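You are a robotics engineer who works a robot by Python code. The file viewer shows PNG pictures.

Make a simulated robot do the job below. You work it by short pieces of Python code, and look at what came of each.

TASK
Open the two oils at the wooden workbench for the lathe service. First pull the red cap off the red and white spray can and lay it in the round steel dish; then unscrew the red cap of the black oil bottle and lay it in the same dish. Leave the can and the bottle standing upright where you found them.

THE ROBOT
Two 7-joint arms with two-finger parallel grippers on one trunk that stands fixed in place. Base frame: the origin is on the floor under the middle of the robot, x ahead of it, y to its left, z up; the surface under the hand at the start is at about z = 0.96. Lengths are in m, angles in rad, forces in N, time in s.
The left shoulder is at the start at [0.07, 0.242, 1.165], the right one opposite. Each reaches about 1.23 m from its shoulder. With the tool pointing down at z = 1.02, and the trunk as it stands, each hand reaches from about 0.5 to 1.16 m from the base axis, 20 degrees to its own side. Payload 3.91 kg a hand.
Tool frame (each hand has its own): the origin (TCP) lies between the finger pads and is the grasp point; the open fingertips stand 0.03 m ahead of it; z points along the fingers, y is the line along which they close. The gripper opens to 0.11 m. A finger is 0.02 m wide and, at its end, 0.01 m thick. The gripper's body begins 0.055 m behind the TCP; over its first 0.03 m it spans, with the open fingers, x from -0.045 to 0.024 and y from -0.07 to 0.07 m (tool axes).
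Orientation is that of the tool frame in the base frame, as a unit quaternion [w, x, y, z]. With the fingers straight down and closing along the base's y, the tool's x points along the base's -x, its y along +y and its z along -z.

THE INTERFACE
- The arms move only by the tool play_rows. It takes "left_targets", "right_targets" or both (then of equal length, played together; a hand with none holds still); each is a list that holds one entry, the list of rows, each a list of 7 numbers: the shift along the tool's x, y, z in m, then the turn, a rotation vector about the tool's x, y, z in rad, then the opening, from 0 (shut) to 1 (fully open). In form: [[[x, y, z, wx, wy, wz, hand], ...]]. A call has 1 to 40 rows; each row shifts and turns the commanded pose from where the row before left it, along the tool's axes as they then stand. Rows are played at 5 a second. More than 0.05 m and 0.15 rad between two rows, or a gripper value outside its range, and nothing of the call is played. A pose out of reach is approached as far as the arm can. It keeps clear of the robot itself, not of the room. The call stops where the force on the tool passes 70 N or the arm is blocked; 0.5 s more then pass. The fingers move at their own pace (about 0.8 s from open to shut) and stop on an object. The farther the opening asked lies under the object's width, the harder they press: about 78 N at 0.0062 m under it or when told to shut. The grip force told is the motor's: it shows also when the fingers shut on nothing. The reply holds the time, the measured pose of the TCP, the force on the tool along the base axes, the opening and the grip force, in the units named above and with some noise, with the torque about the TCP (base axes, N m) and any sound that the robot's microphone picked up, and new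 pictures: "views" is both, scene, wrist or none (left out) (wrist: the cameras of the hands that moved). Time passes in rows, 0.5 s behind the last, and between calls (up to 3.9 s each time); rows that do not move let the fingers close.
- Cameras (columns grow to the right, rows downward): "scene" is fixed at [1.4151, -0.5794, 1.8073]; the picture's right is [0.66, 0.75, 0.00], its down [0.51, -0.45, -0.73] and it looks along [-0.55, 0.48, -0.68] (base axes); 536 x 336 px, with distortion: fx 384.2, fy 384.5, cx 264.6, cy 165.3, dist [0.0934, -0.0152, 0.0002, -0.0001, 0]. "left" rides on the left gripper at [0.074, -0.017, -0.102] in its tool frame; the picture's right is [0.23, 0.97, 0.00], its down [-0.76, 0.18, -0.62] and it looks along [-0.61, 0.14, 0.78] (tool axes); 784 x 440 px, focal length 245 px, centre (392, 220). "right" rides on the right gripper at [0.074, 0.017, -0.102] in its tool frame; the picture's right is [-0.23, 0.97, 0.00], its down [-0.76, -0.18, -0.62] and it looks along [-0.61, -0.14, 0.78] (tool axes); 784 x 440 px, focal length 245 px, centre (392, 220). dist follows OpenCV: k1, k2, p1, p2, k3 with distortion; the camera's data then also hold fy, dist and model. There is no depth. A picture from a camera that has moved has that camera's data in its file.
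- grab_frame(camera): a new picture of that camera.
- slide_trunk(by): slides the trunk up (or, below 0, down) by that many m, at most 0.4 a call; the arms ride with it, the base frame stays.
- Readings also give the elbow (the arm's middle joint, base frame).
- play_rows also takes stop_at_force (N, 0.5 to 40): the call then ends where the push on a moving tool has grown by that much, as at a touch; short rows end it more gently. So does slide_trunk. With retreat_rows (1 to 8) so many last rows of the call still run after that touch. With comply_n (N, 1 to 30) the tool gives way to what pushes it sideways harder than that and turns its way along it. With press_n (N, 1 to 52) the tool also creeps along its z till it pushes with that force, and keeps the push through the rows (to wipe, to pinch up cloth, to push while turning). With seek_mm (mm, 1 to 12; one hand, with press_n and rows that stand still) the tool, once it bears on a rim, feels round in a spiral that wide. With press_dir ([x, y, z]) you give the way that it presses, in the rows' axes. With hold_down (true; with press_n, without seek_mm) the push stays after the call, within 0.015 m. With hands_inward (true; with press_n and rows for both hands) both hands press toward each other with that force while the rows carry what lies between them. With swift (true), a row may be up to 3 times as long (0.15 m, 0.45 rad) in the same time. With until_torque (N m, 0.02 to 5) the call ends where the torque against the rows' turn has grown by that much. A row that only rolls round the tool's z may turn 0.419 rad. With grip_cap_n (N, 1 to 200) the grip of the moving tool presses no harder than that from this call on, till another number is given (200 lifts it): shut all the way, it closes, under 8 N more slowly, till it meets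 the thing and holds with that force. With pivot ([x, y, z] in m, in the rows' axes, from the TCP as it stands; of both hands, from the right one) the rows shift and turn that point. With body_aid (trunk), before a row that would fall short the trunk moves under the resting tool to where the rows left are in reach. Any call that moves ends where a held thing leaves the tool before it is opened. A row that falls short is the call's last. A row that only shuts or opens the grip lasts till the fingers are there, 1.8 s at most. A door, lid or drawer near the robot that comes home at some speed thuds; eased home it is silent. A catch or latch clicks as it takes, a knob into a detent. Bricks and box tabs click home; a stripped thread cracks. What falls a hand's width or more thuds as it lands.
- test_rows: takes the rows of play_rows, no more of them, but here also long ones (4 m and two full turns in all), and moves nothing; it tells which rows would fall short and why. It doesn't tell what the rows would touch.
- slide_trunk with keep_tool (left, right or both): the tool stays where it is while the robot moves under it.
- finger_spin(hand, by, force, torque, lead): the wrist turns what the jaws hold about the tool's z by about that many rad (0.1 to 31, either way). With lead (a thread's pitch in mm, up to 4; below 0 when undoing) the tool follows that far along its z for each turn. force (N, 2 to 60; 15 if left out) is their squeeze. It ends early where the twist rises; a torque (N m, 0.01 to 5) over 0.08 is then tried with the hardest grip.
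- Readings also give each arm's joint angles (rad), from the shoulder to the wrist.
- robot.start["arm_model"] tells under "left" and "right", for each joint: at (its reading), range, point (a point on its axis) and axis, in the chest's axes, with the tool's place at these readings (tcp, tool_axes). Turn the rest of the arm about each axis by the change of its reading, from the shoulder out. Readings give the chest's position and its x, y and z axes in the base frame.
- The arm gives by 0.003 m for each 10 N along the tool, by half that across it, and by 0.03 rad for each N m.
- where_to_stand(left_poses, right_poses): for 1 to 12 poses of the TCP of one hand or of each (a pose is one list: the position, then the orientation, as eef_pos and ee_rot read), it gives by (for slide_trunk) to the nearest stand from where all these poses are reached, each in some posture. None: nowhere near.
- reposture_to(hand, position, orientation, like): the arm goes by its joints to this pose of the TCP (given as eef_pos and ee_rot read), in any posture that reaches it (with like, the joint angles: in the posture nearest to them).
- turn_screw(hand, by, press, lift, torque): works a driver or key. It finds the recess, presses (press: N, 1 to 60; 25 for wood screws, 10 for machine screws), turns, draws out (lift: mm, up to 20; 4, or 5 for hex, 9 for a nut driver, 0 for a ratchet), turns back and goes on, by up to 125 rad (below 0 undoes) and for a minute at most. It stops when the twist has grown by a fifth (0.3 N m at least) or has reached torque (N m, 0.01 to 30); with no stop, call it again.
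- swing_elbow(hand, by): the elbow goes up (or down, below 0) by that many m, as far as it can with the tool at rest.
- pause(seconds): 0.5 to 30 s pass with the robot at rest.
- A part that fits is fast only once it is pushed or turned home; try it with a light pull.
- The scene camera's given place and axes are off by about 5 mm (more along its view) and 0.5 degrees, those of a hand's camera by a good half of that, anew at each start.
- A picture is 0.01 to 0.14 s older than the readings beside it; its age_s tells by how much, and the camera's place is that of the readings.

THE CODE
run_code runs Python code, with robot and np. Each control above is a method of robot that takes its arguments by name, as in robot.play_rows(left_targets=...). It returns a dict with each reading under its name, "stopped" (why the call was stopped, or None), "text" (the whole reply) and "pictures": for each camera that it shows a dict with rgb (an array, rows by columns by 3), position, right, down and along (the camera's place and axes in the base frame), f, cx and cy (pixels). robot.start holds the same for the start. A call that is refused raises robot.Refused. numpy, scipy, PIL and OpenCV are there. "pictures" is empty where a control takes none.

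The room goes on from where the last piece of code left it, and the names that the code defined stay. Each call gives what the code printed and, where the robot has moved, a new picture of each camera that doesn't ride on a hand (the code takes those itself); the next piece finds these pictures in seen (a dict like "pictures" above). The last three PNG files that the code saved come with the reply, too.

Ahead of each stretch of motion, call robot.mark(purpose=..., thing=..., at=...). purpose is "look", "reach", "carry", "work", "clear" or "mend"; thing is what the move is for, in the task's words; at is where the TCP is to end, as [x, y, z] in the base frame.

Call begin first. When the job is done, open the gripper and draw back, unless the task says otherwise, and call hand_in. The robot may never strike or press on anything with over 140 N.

Request:
begin()

```text
The code runs in /workdir/runs/start0.
time_s: 0.0
left_eef_pos: [0.784, 0.2299, 1.2845]
left_ee_rot: [0.001, -0.001, 1.0, 0.001]
left_force: [-0.3, -0.5, -0.1]
left_wrist_torque: [0.0, -0.02, 0.0]
left_finger_gap: 0.11
left_grasp_force: 0.0
left_joint angles: [1.765, 0.73, -1.241, 1.623, -1.393, 2.012, -2.183]
left_elbow: [0.4877, 0.5767, 1.2612]
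right_eef_pos: [0.581, -0.4708, 1.2937]
right_ee_rot: [0.0, 0.0, 1.0, -0.001]
right_force: [0.6, -0.3, 0.2]
right_wrist_torque: [-0.01, 0.0, -0.03]
right_finger_gap: 0.1098
right_grasp_force: 0.2
right_joint angles: [-0.044, 2.162, 0.321, 1.97, 2.208, -1.552, 0.506]
right_elbow: [0.118, -0.6838, 1.4764]
trunk travel left (down, up): [-0.61, 0.33]
chest position: [0.0094, -0.0016, 1.1645]
chest axes: [[1.0, 0.0002, -0.0079], [-0.0002, 1.0, 0.0013], [0.0079, -0.0013, 1.0]]
at 0 s; pictures: scene
```

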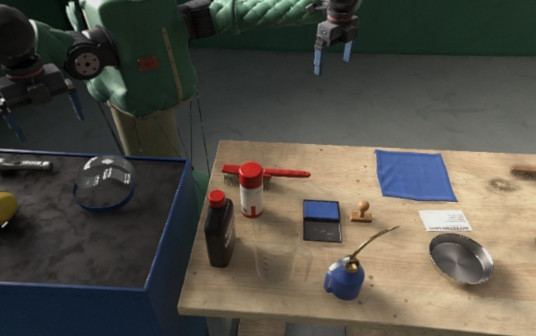

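```python
from PIL import Image
import json
print(robot.start.keys())
print(robot.start['text'])
print(robot.start['arm_model'])
P={}
for c in ['scene','left','right']:
    r=robot.grab_frame(camera=c)
    p=r['pictures'][c]; P[c]=p
    print(c,{k:v for k,v in p.items() if k!='rgb'})
    im=Image.fromarray(p['rgb'])
    s=3 if c=='scene' else 2
    im.resize((im.width*s,im.height*s),Image.LANCZOS).save(f'{c}0.png')
```

```text
dict_keys(['stopped', 'text', 'time_s', 'left_eef_pos', 'left_ee_rot', 'left_force', 'left_wrist_torque', 'left_finger_gap', 'left_grasp_force', 'left_joint angles', 'left_elbow', 'right_eef_pos', 'right_ee_rot', 'right_force', 'right_wrist_torque', 'right_finger_gap', 'right_grasp_force', 'right_joint angles', 'right_elbow', 'trunk travel left (down, up)', 'chest position', 'chest axes', 'pictures', 'arm_model'])
time_s: 0.0
left_eef_pos: [0.784, 0.2299, 1.2845]
left_ee_rot: [0.001, -0.001, 1.0, 0.001]
left_force: [-0.3, -0.5, -0.1]
left_wrist_torque: [0.0, -0.02, 0.0]
left_finger_gap: 0.11
left_grasp_force: 0.0
left_joint angles: [1.765, 0.73, -1.241, 1.623, -1.393, 2.012, -2.183]
left_elbow: [0.4877, 0.5767, 1.2612]
right_eef_pos: [0.581, -0.4708, 1.2937]
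right_ee_rot: [0.0, 0.0, 1.0, -0.001]
right_force: [0.6, -0.3, 0.2]
right_wrist_torque: [-0.01, 0.0, -0.03]
right_finger_gap: 0.1098
right_grasp_force: 0.2
right_joint angles: [-0.044, 2.162, 0.321, 1.97, 2.208, -1.552, 0.506]
right_elbow: [0.118, -0.6838, 1.4764]
trunk travel left (down, up): [-0.61, 0.33]
chest position: [0.0094, -0.0016, 1.1645]
chest axes: [[1.0, 0.0002, -0.0079], [-0.0002, 1.0, 0.0013], [0.0079, -0.0013, 1.0]]
{'left': {'at': [1.7654, 0.72867, -1.24075, 1.62368, -1.39277, 2.01236, -2.18306], 'range': [[-1.15192, 2.96706], [-0.40143, 2.56563], [-2.56563, 2.56563], [0.03491, 2.51327], [-2.86234, 2.86234], [-2.00713, 2.00713], [-3.00197, 3.00197]], 'point': [[0.0607, 0.1574, 0.001], [0.0607, 0.2441, 0.0009], [0.1793, 0.3521, 0.0251], [0.4764, 0.5781, 0.0981], [0.5865, 0.4833, 0.1742], [0.7604, 0.2323, 0.3224], [0.7614, 0.2323, 0.2675]], 'axis': [[0.0, -1.0, 0.0013], [-0.2011, 0.0013, 0.9796], [-0.7308, -0.6661, -0.1491], [0.4017, -0.243, -0.8829], [-0.5125, 0.7394, -0.4366], [0.8181, 0.5749, 0.0135], [-0.0169, 0.0006, 0.9999]], 'slides': [False, False, False, False, False, False, False], 'tcp': [0.7636, 0.2322, 0.1325], 'tool_axes': [[-0.9999, -0.0002, -0.0169], [-0.0002, 1.0, -0.0006], [0.0169, -0.0006, -0.9999]]}, 'right': {'at': [-0.04433, 2.16194, 0.32184, 1.96995, 2.20854, -1.55142, 0.50649], 'range': [[-1.15192, 2.96706], [-0.40143, 2.56563], [-2.56563, 2.56563], [0.03491, 2.51327], [-2.86234, 2.86234], [-2.00713, 2.00713], [-3.00197, 3.00197]], 'point': [[0.0607, -0.1543, 0.0014], [0.0607, -0.2409, 0.0015], [0.064, -0.3755, 0.0921], [0.1072, -0.683, 0.3118], [0.2614, -0.6314, 0.333], [0.5582, -0.4667, 0.3306], [0.5591, -0.4668, 0.2756]], 'axis': [[0.0, -1.0, 0.0013], [-0.9993, 0.0001, 0.0363], [0.0202, -0.8296, 0.558], [-0.2875, 0.5297, 0.798],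 [0.8744, 0.4852, -0.007], [0.4852, -0.8743, 0.0091], [0.0151, -0.002, -0.9999]], 'slides': [False, False, False, False, False, False, False], 'tcp': [0.5611, -0.467, 0.1406], 'tool_axes': [[-0.9999, -0.0002, -0.0151], [-0.0002, 1.0, -0.002], [0.0151, -0.002, -0.9999]]}}
scene {'position': array([ 1.4151, -0.5794,  1.8073]), 'right': array([0.6607, 0.7506, 0.    ]), 'down': array([ 0.5137, -0.4522, -0.7291]), 'along': array([-0.5473,  0.4818, -0.6844]), 'f': 384.2, 'cx': 264.6, 'cy': 165.3, 'fy': 384.5, 'dist': array([ 0.0934, -0.0152,  0.0002, -0.0001,  0.    ]), 'model': 'radial', 'age_s': 0.036}
left {'position': array([0.7096, 0.211 , 1.3854]), 'right': array([-2.260e-01,  9.742e-01, -2.000e-04]), 'down': array([0.7593, 0.1763, 0.6263]), 'along': array([ 0.6103,  0.1414, -0.7795]), 'f': 245.0, 'cx': 392.0, 'cy': 220.0, 'age_s': 0.025}
right {'position': array([ 0.5077, -0.4521,  1.3976]), 'right': array([0.2286, 0.9735, 0.0031]), 'down': array([ 0.7617, -0.1808,  0.6221]), 'along': array([ 0.6062, -0.1399, -0.7829]), 'f': 245.0, 'cx': 392.0, 'cy': 220.0, 'age_s': 0.016}
at 0 s; pictures: scene0.png, left0.png, right0.png
```

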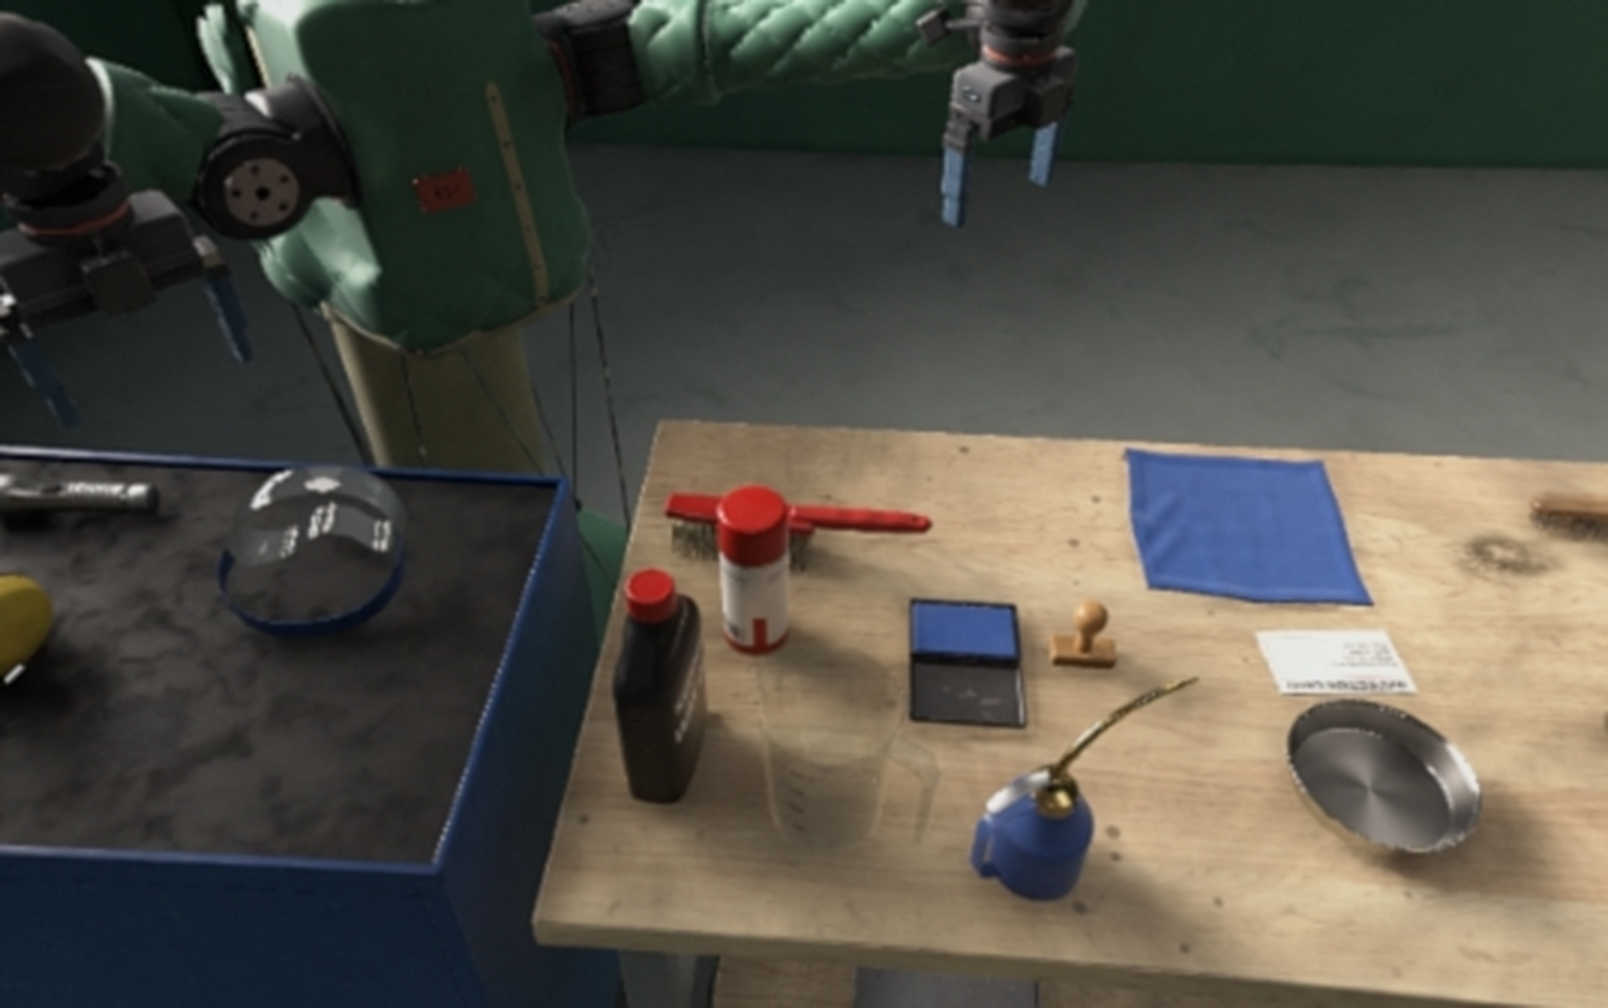

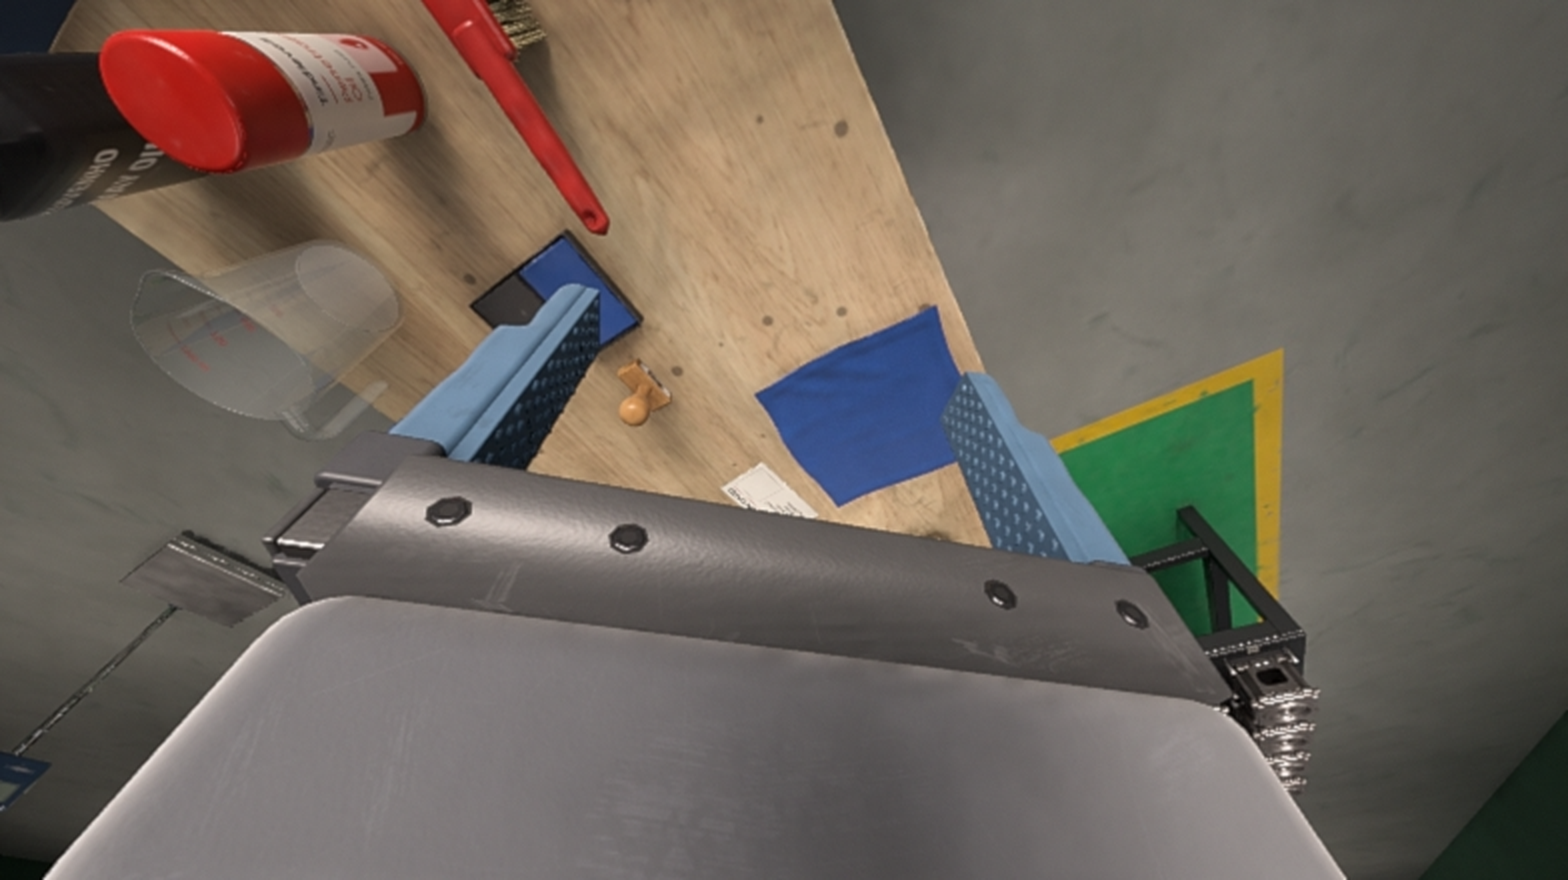

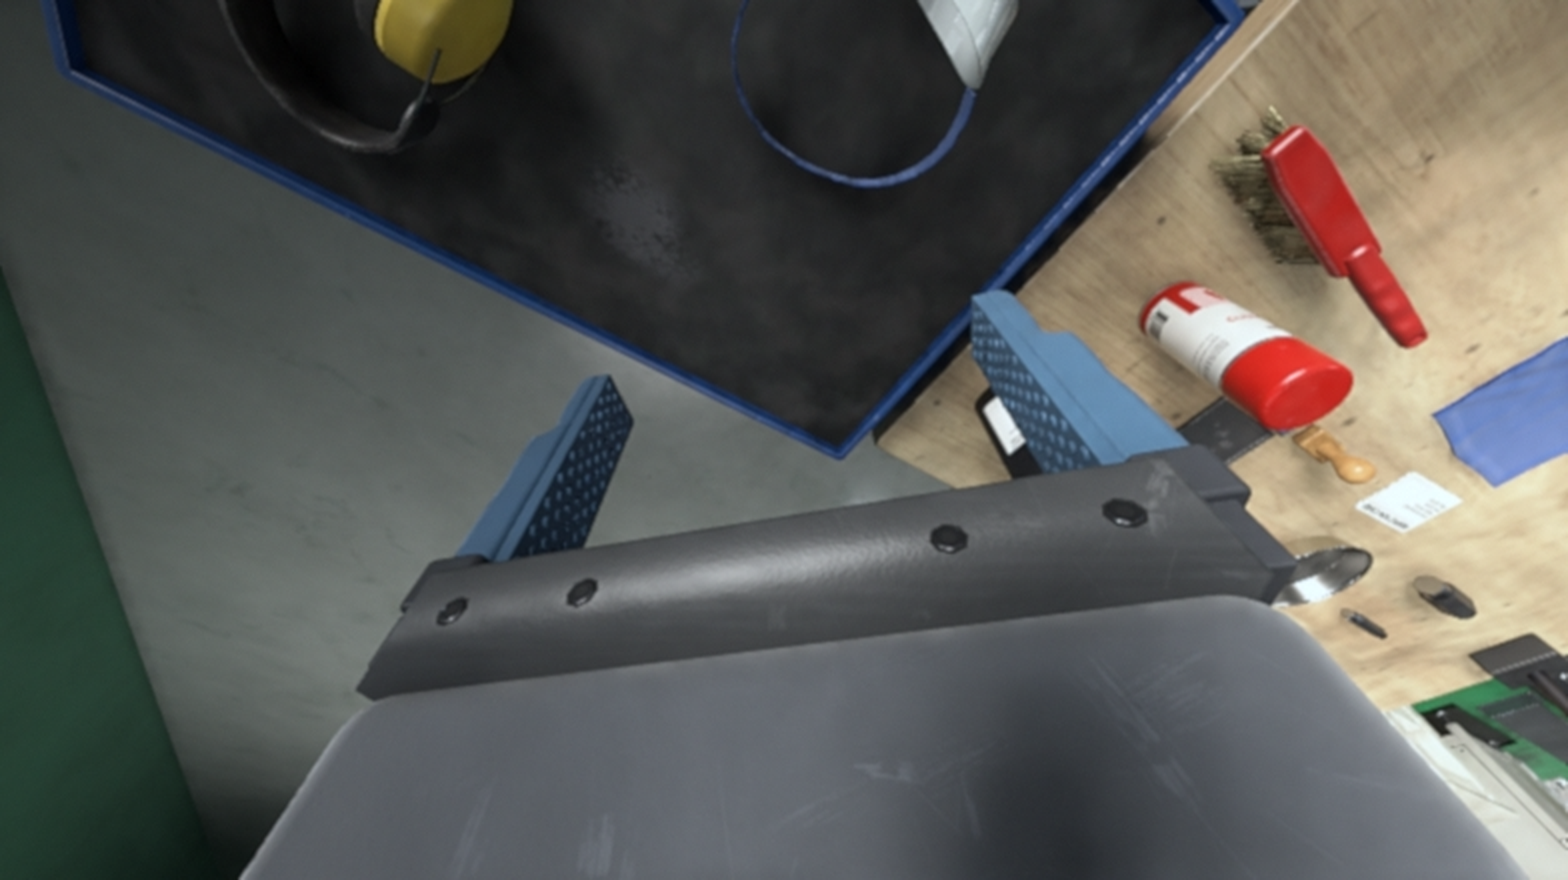

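```python
import cv2
from scipy.spatial.transform import Rotation as Rot
from PIL import ImageDraw
def ray(p,u,v):
    fy=p.get('fy',p['f'])
    if 'dist' in p:
        K=np.array([[p['f'],0,p['cx']],[0,fy,p['cy']],[0,0,1]])
        x,y=cv2.undistortPoints(np.array([[[u,v]]],float),K,np.array(p['dist']))[0,0]
    else:
        x,y=(u-p['cx'])/p['f'],(v-p['cy'])/fy
    d=x*np.array(p['right'])+y*np.array(p['down'])+np.array(p['along'])
    return np.array(p['position']),d/np.linalg.norm(d)
def onz(p,u,v,z):
    o,d=ray(p,u,v); return o+d*(z-o[2])/d[2]
def proj(p,X):
    X=np.atleast_2d(X)-p['position']
    x=X@p['right']/(X@p['along']); y=X@p['down']/(X@p['along'])
    if 'dist' in p:
        k1,k2,p1,p2,k3=p['dist']; r2=x*x+y*y; s=1+k1*r2+k2*r2**2+k3*r2**3
        x,y=x*s+2*p1*x*y+p2*(r2+2*x*x), y*s+p1*(r2+2*y*y)+2*p2*x*y
    return np.stack([p['f']*x+p['cx'],p.get('fy',p['f'])*y+p['cy']],1)
def tri(obs):
    A=np.zeros((3,3));b=np.zeros(3);R=[]
    for p,u,v in obs:
        o,d=ray(p,u,v);M=np.eye(3)-np.outer(d,d);A+=M;b+=M@o;R.append((o,M))
    X=np.linalg.solve(A,b)
    return X,[round(float(np.linalg.norm(M@(X-o))),4) for o,M in R]
def crop(p,box,s,name,curves=(),grid=10,gamma=1.0):
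    x0,y0,x1,y1=box
    a=p['rgb']
    if gamma!=1: a=(255*(a/255.)**gamma).astype(np.uint8)
    im=Image.fromarray(a).crop(box).resize(((x1-x0)*s,(y1-y0)*s),Image.BICUBIC)
    d=ImageDraw.Draw(im)
    if grid:
        for x in range((x0//grid+1)*grid,x1,grid):
            X=(x-x0+.5)*s; d.line([X,0,X,8],fill='yellow'); d.text((X+2,8),str(x),fill='yellow')
        for y in range((y0//grid+1)*grid,y1,grid):
            Y=(y-y0+.5)*s; d.line([0,Y,8,Y],fill='yellow'); d.text((10,Y-5),str(y),fill='yellow')
    for C,col in curves:
        q=proj(p,np.array(C)); q=(q-[x0,y0]+.5)*s
        if len(q)==1: d.ellipse([q[0,0]-3,q[0,1]-3,q[0,0]+3,q[0,1]+3],outline=col)
        else: d.line([tuple(t) for t in q],fill=col)
    im.save(name)
def circ(c,r,z,n=48):
    t=np.linspace(0,2*np.pi,n+1)
    return np.stack([c[0]+r*np.cos(t),c[1]+r*np.sin(t),z+0*t],1)
# average several scene frames for less grain
fr=[robot.grab_frame(camera='scene')['pictures']['scene']['rgb'].astype(float) for i in range(6)]
P['scene']=dict(P['scene']); P['scene']['rgb']=np.mean(fr,0).astype(np.uint8)
crop(P['scene'],(185,145,335,295),7,'a.png',gamma=0.7)
crop(P['left'],(0,0,260,180),5,'b.png',grid=20,gamma=0.8)
crop(P['right'],(470,100,730,280),5,'c.png',grid=20)
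```

```text
at 0 s; pictures: a.png, b.png, c.png
```

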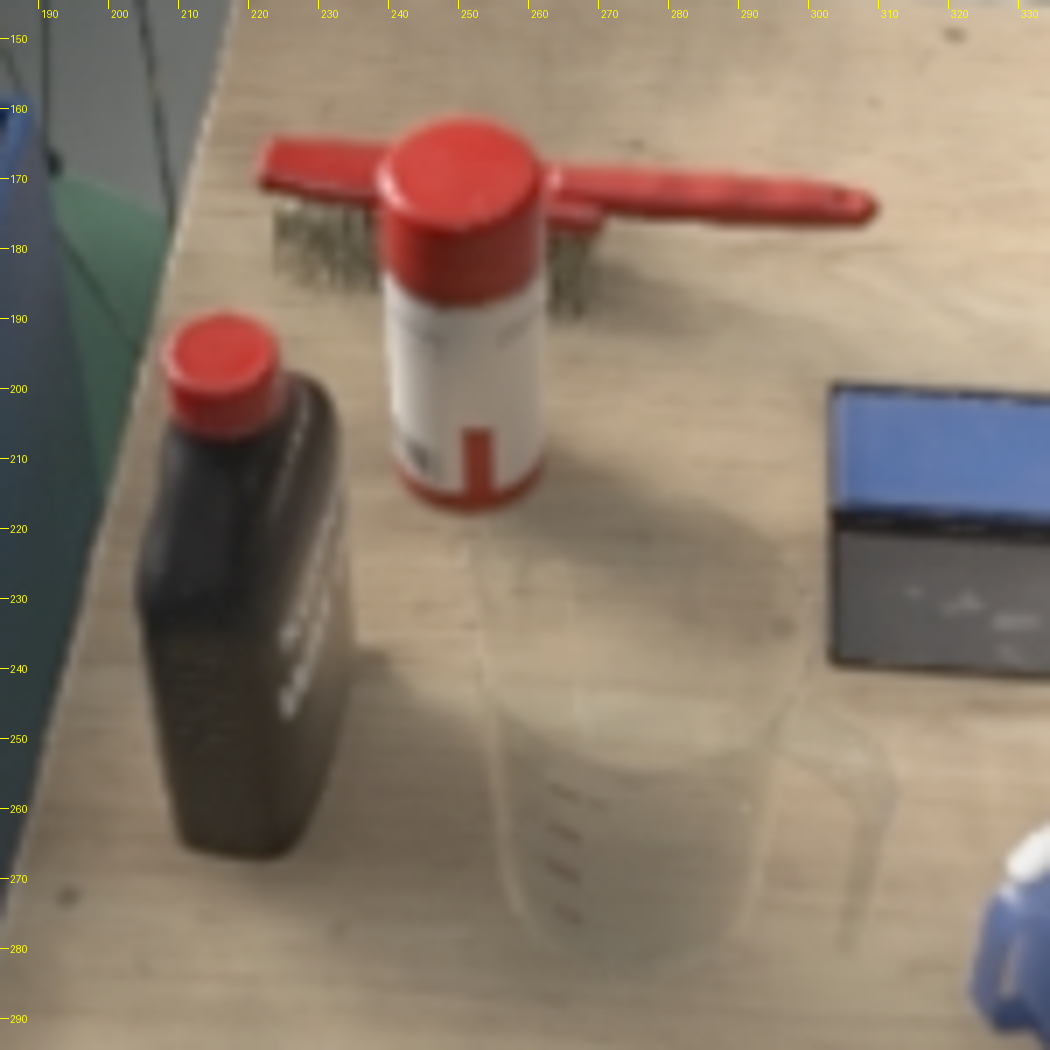

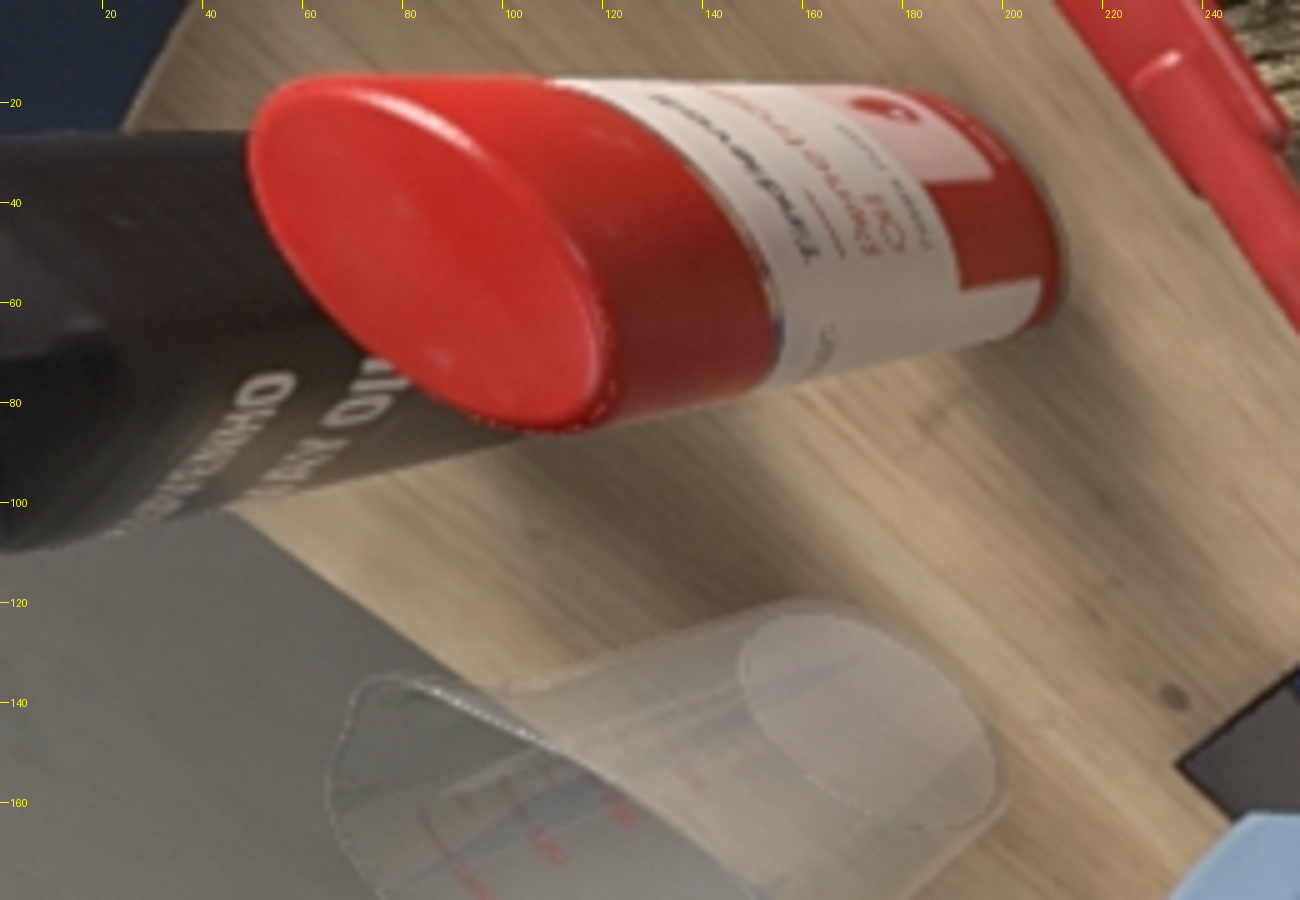

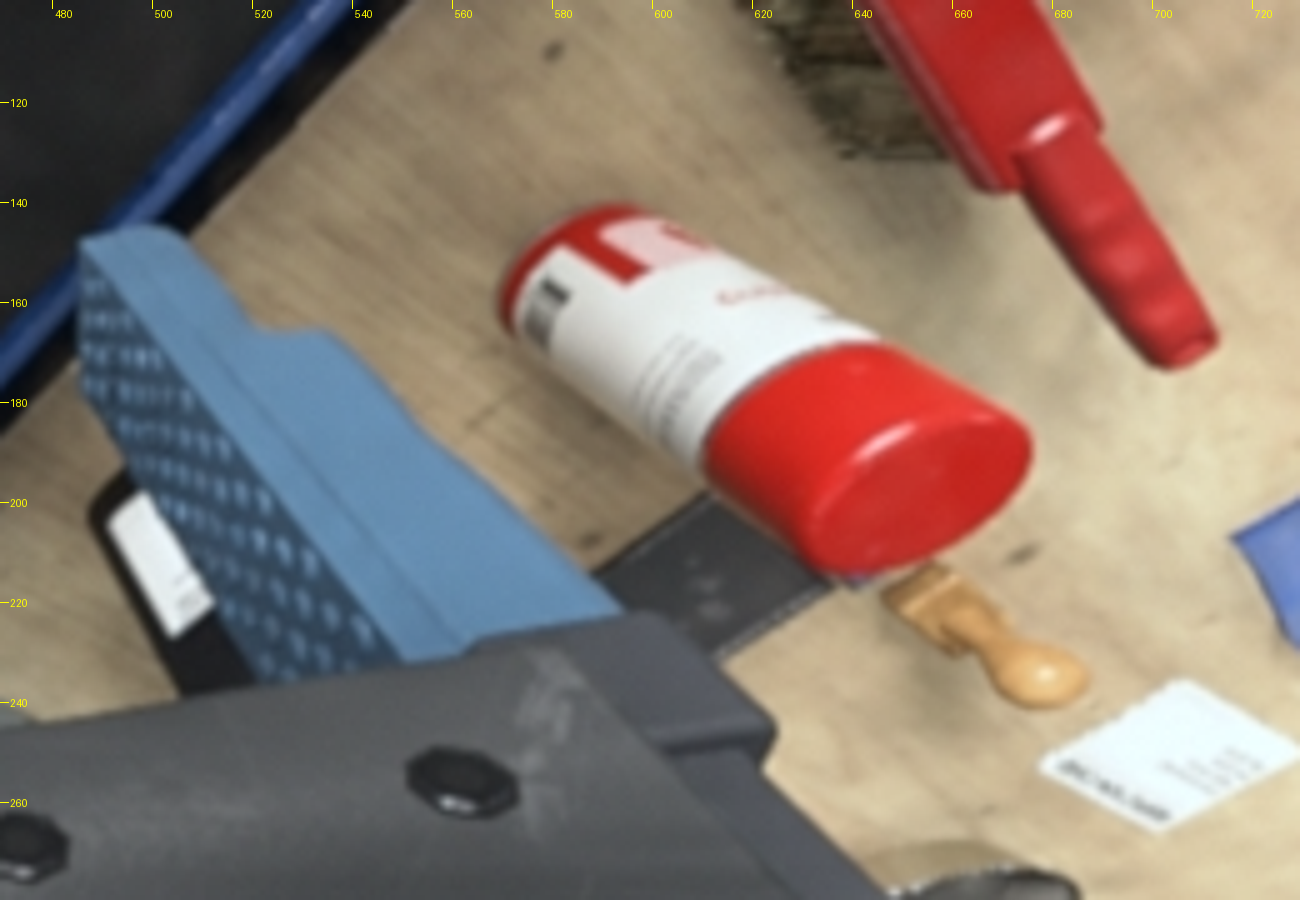

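```python
np.set_printoptions(precision=4,suppress=True)
S,L,R=P['scene'],P['left'],P['right']
print('cap top',tri([(S,250.2,169),(L,86,51),(R,653.5,197.5)]))
print('knot',tri([(S,296.3,234),(L,234.5,139),(R,587.5,207.5)]))
print('stamp ball',tri([(S,363.3,205),(L,316.5,205),(R,678,234.5)]))
print('cloth corner',tri([(S,382,195.5),(L,377.5,197.5),(R,716,207)]))
print('cloth corner2',tri([(S,375,149.7),(L,468,152.5)]))
print('knot2',tri([(S,194,272.5),(R,470,200.5)]))
print('card',tri([(S,418.5,210.5),(L,381,231),(R,706,235)]))
for n,(u,v) in dict(c1=(219.5,140),c2=(177.5,307),c3=(535,154),c4=(535,330),canb=(251.5,217.5),botb1=(210.5,265),botb2=(226,266.5),botb3=(235,238),jug=(274,270),dish=(457,264),brush1=(222,168),brush2=(309,174),oil=(346,285),t1=(188,160),t2=(146,289)).items():
    print(n,onz(S,u,v,0.96))
```

```text
cap top (array([ 0.8083, -0.0992,  1.0716]), [0.0028, 0.003, 0.003])
knot (array([ 0.964 , -0.0589,  0.8972]), [0.003, 0.0041, 0.0048])
stamp ball (array([1.0463, 0.124 , 0.9577]), [0.0036, 0.0048, 0.0048])
cloth corner (array([1.0357, 0.2508, 0.8986]), [0.0035, 0.0033, 0.0049])
cloth corner2 (array([0.8831, 0.4183, 0.89  ]), [0.0019, 0.0019])
knot2 (array([ 0.8762, -0.3478,  0.9006]), [0.0058, 0.0058])
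card (array([1.1426, 0.2824, 0.8955]), [0.003, 0.0052, 0.005])
c1 [ 0.5386 -0.0156  0.96  ]
c2 [ 0.961 -0.445  0.96 ]
c3 [1.2689 0.7008 0.96  ]
c4 [1.505  0.1114 0.96  ]
canb [ 0.874  -0.1521  0.96  ]
botb1 [ 0.922  -0.3261  0.96  ]
botb2 [ 0.9512 -0.2997  0.96  ]
botb3 [ 0.8982 -0.2298  0.96  ]
jug [ 1.038  -0.2163  0.96  ]
dish [1.3206 0.1391 0.96  ]
brush1 [ 0.6571 -0.0934  0.96  ]
brush2 [0.8597 0.0954 0.96  ]
oil [ 1.1809 -0.1132  0.96  ]
t1 [ 0.5537 -0.1536  0.96  ]
t2 [ 0.873  -0.4765  0.96  ]
at 0 s; pictures: none, as the robot has not moved
```

```python
print('cart corner',tri([(S,146,288),(R,420,227)]))
print('cart corner',tri([(S,187.5,160),(R,618,8)]))
crop(S,(280,130,536,300),5,'a.png',grid=20)
crop(L,(220,20,500,280),5,'b.png',grid=20)
crop(R,(560,100,784,330),5,'c.png',grid=20)
```

```text
cart corner (array([ 0.8755, -0.4736,  0.9671]), [0.0025, 0.0025])
cart corner (array([ 0.5593, -0.1565,  0.968 ]), [0.0021, 0.0021])
at 0 s; pictures: a.png, b.png, c.png
```

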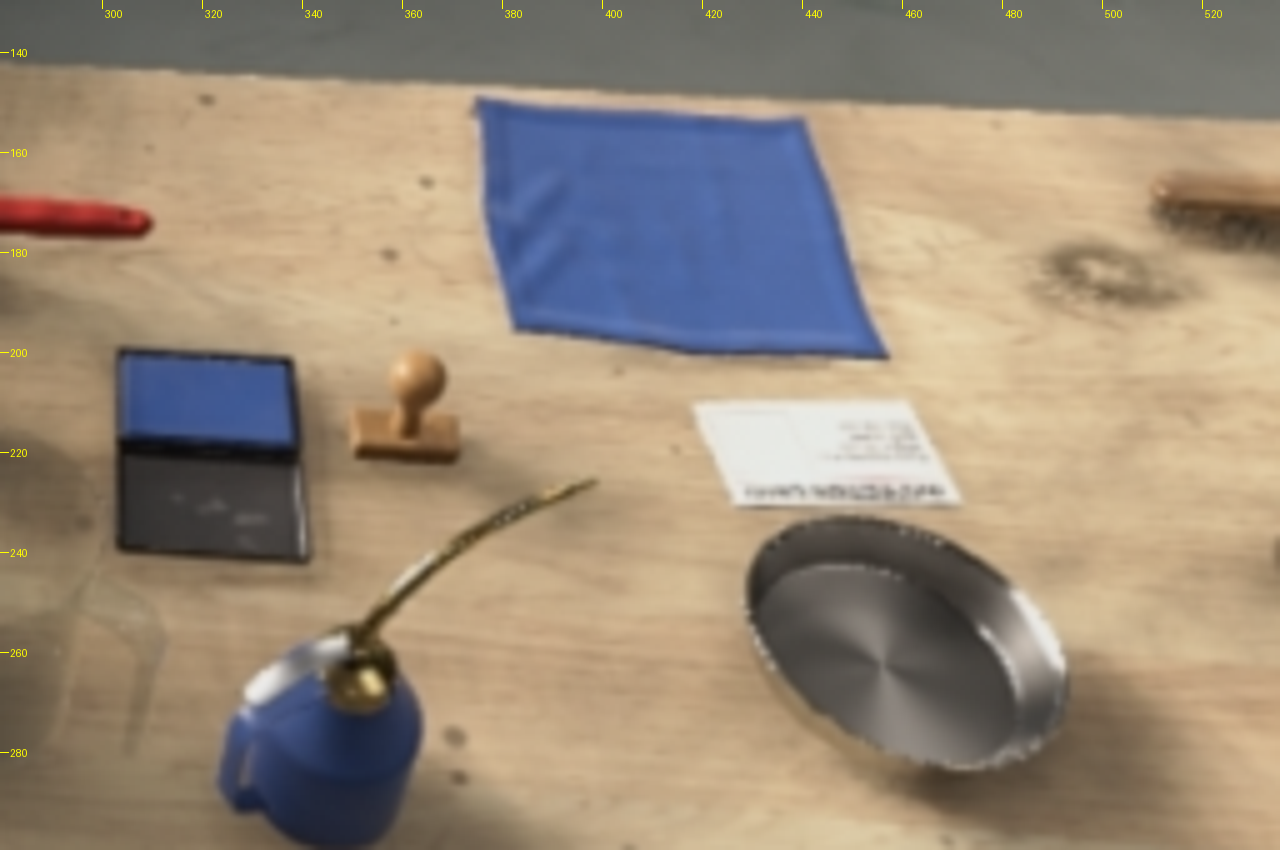

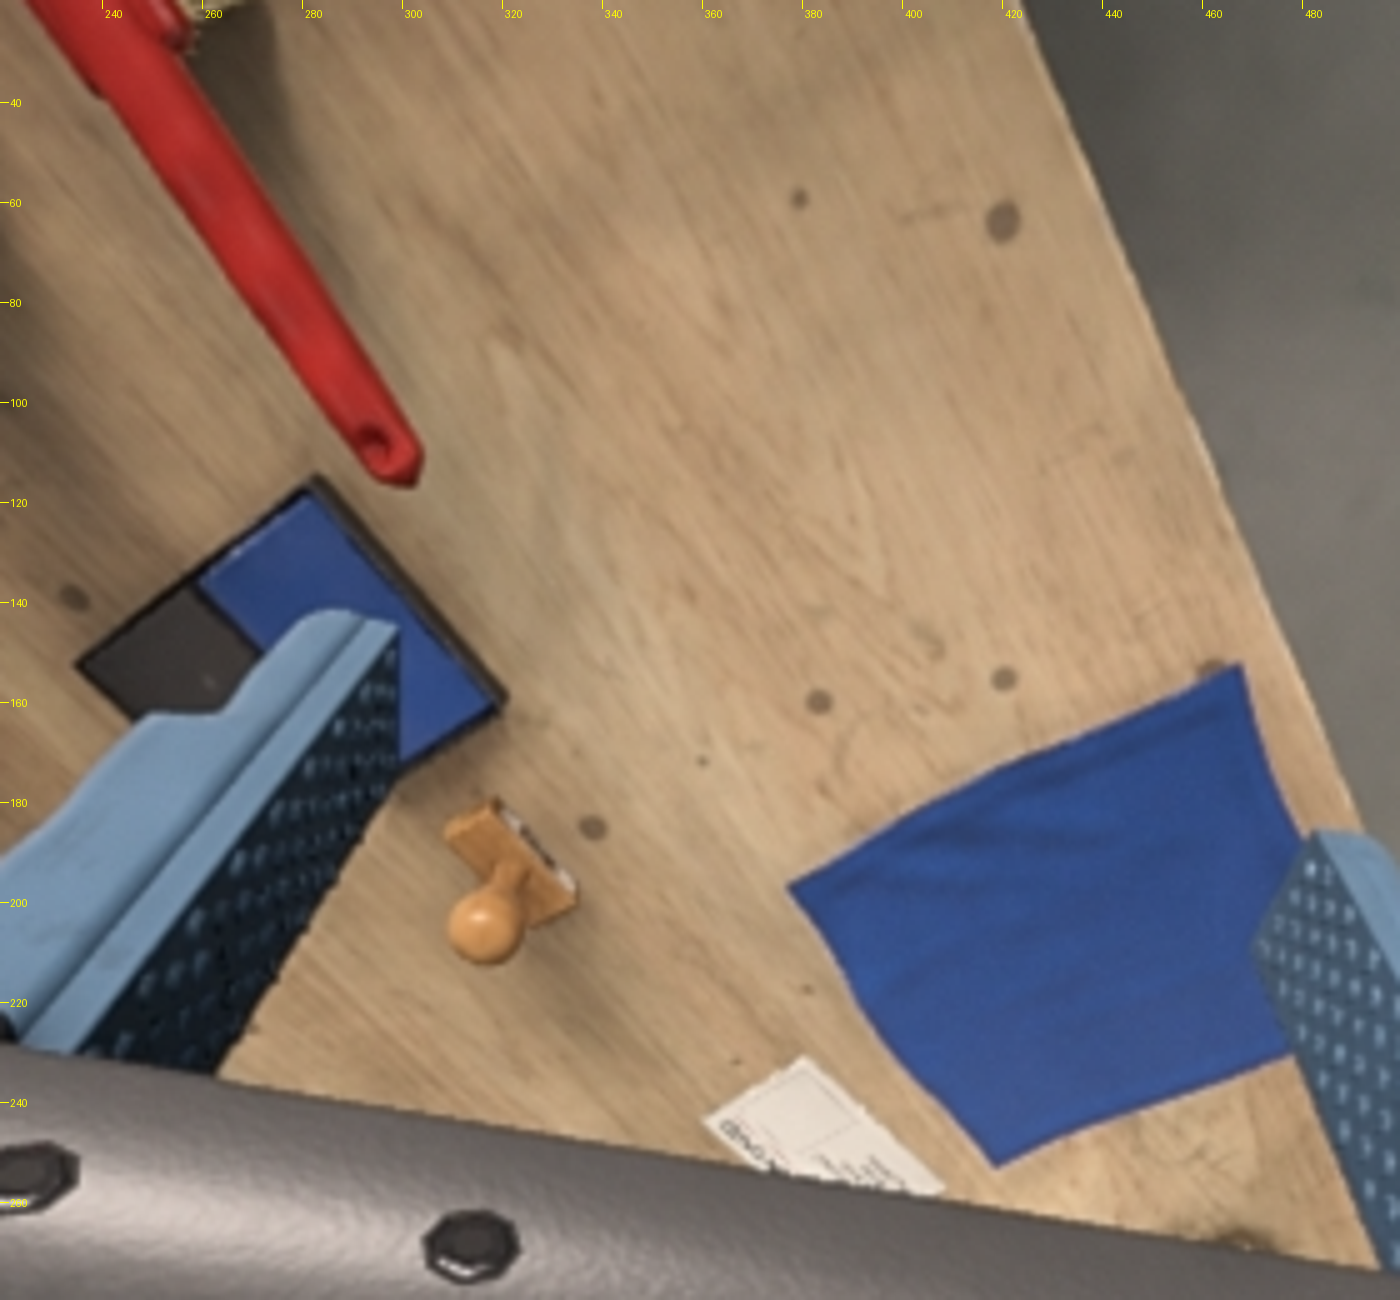

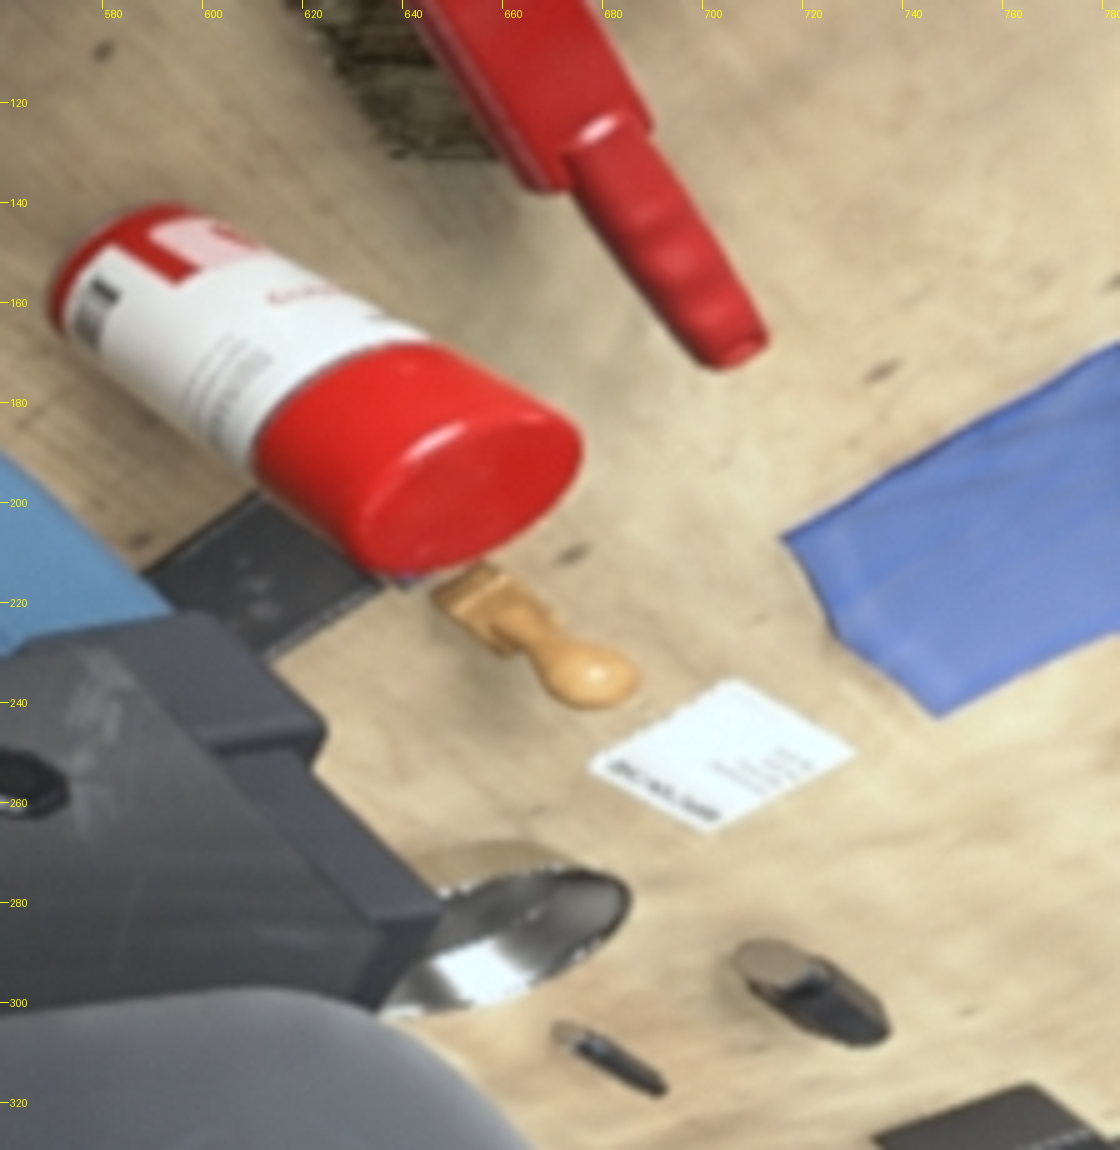

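```python
from scipy.optimize import least_squares
feat=[ # (on table?, obs)
 (0,dict(S=(250.2,169),L=(86,51),R=(653.5,197.5))),
 (1,dict(S=(296.3,234),L=(234.5,139),R=(587.5,207.5))),
 (0,dict(S=(363.1,205),L=(316.5,204.8),R=(678,234.5))),
 (1,dict(S=(382.3,195.5),L=(377.2,196.7),R=(715.3,207))),
 (1,dict(S=(374.6,149.2),L=(467.8,152.2))),
 (1,dict(S=(457.3,201),L=(418.8,253),R=(747,243))),
 (1,dict(S=(418.2,210),L=(380.4,231),R=(706,235))),
 (1,dict(S=(426.5,230.5),L=(360.2,243.6),R=(677,252.6))),
 (1,dict(S=(461,209.7),R=(731,250))),
 (1,dict(S=(472,230),R=(701.5,266))),
 (1,dict(S=(357.4,180.4),L=(383.4,160),R=(735.5,174))),
 (1,dict(S=(364.8,165.8),L=(420.3,155.4))),
 (1,dict(S=(320.8,149.5),L=(420,63.6))),
 (1,dict(S=(309.6,159),L=(379.4,59.3))),
 (1,dict(L=(338.1,185),R=(674,210))),
 (1,dict(S=(194,272.5),R=(470,200.5))),
 (0,dict(S=(303,239.4),L=(234.5,152.3))),
 (0,dict(S=(146,288),R=(420,227))),
]
cams0=dict(S=S,L=L,R=R)
def adj(p,x):
    q=dict(p); r=Rot.from_rotvec(x[3:6])
    q['position']=p['position']+x[:3]
    for k in['right','down','along']: q[k]=r.apply(p[k])
    return q
X0=[tri([(cams0[k],*v) for k,v in o.items()])[0] for t,o in feat]
def res(x):
    cs={k:adj(cams0[k],x[6*i:6*i+6]) for i,k in enumerate('SLR')}
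    zt=x[18]; X=x[19:].reshape(-1,3); r=[]
    for i,k in enumerate('SLR'):
        s=1 if k=='S' else .6
        r+=list(x[6*i:6*i+3]/(0.004*s))+list(x[6*i+3:6*i+6]/(0.006*s))
    for (t,o),Xi in zip(feat,X):
        for k,v in o.items(): r+=list((proj(cs[k],Xi)[0]-v)/0.6)
        if t: r.append((Xi[2]-zt)/0.001)
    return np.array(r)
sol=least_squares(res,np.r_[np.zeros(18),0.9,np.ravel(X0)],loss='soft_l1')
print(sol.cost,sol.x[:18].reshape(3,6),sol.x[18]); print(sol.x[19:].reshape(-1,3))
S2,L2,R2=[adj(cams0[k],sol.x[6*i:6*i+6]) for i,k in enumerate('SLR')]
ZT=sol.x[18]
for n,(u,v) in dict(c1=(219.5,140),c2=(177.5,307),c3=(535,154),c4=(535,330),canb=(251.5,217.5),botb1=(210.5,265),botb2=(226,266.5),botb3=(235,238),jug=(274,270),dish=(456.3,263),oil=(346,285)).items():
    print(n,onz(S2,u,v,ZT))
```

```text
9.70184317304805 [[-0.0017  0.0029 -0.0015  0.0001 -0.0001  0.0027]
 [ 0.0017  0.0009  0.0006  0.     -0.0019  0.0006]
 [-0.0009 -0.0023 -0.0001 -0.0019  0.0065 -0.0014]] 0.8954233688156719
[[ 0.8082 -0.1001  1.0702]
 [ 0.9638 -0.0591  0.8952]
 [ 1.0451  0.1235  0.9563]
 [ 1.0351  0.2505  0.8956]
 [ 0.8819  0.4149  0.8956]
 [ 1.1973  0.4045  0.896 ]
 [ 1.1406  0.2803  0.8953]
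 [ 1.1987  0.2339  0.8954]
 [ 1.2218  0.3801  0.8954]
 [ 1.28    0.3326  0.8956]
 [ 0.9405  0.2451  0.895 ]
 [ 0.9119  0.3199  0.8954]
 [ 0.7538  0.2703  0.8953]
 [ 0.7633  0.202   0.8955]
 [ 1.024   0.1562  0.8951]
 [ 0.8738 -0.3487  0.8956]
 [ 0.9913 -0.0608  0.8995]
 [ 0.8725 -0.4746  0.9643]]
c1 [0.4701 0.0269 0.8954]
c2 [ 0.9252 -0.4333  0.8954]
c3 [1.2527 0.799  0.8954]
c4 [1.5081 0.1662 0.8954]
canb [ 0.8308 -0.1188  0.8954]
botb1 [ 0.8829 -0.3057  0.8954]
botb2 [ 0.9143 -0.2772  0.8954]
botb3 [ 0.8571 -0.2022  0.8954]
jug [ 1.0073 -0.1874  0.8954]
dish [1.3072 0.1969 0.8954]
oil [ 1.1604 -0.0762  0.8954]
at 0 s; pictures: none, as the robot has not moved
```

```python
can=np.array([0.8082,-0.1001]); rc=0.033
cv=[(circ(can,rc,z),'cyan') for z in(ZT,1.02,1.069)]
for z in (1.08,1.10,1.12,1.14): print(z,onz(S2,216.2,194.7,z), np.linalg.norm(onz(S2,208,195,z)-onz(S2,224.4,195,z)))
def box(c,a,l,w,z):
    u=np.array([np.cos(a),np.sin(a)]);v=np.array([-u[1],u[0]])
    return np.array([[*(c+i*l/2*u+j*w/2*v),z] for i,j in[(1,1),(1,-1),(-1,-1),(-1,1),(1,1)]])
crop(S2,(185,145,335,295),7,'a.png',cv,gamma=0.55)
crop(L2,(0,0,260,240),5,'b.png',cv,grid=20,gamma=0.55)
crop(R2,(470,100,730,280),5,'c.png',cv,grid=20,gamma=0.7)
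print(onz(R2,487.5,201,ZT),onz(R2,495,192.5,ZT),onz(R2,505,238,1.0),onz(R2,505,238,.97))
for z in (0.95,1.0,1.05):
    print(z,onz(L2,40,25.5,z),onz(L2,60,97,z))
```

```text
1.08 [ 0.8327 -0.2318  1.08  ] 0.04162777196377153
1.1 [ 0.8487 -0.2413  1.1   ] 0.04048072820571991
1.12 [ 0.8647 -0.2508  1.12  ] 0.039333684447668285
1.14 [ 0.8807 -0.2603  1.14  ] 0.03818664068961674
[ 0.8866 -0.3033  0.8954] [ 0.8656 -0.286   0.8954] [ 0.9161 -0.2971  1.    ] [ 0.947  -0.2852  0.97  ]
0.95 [ 0.826  -0.2659  0.95  ] [ 0.9261 -0.2936  0.95  ]
1.0 [ 0.8128 -0.2111  1.    ] [ 0.9014 -0.2356  1.    ]
1.05 [ 0.7997 -0.1563  1.05  ] [ 0.8768 -0.1777  1.05  ]
at 0 s; pictures: a.png, b.png, c.png
```

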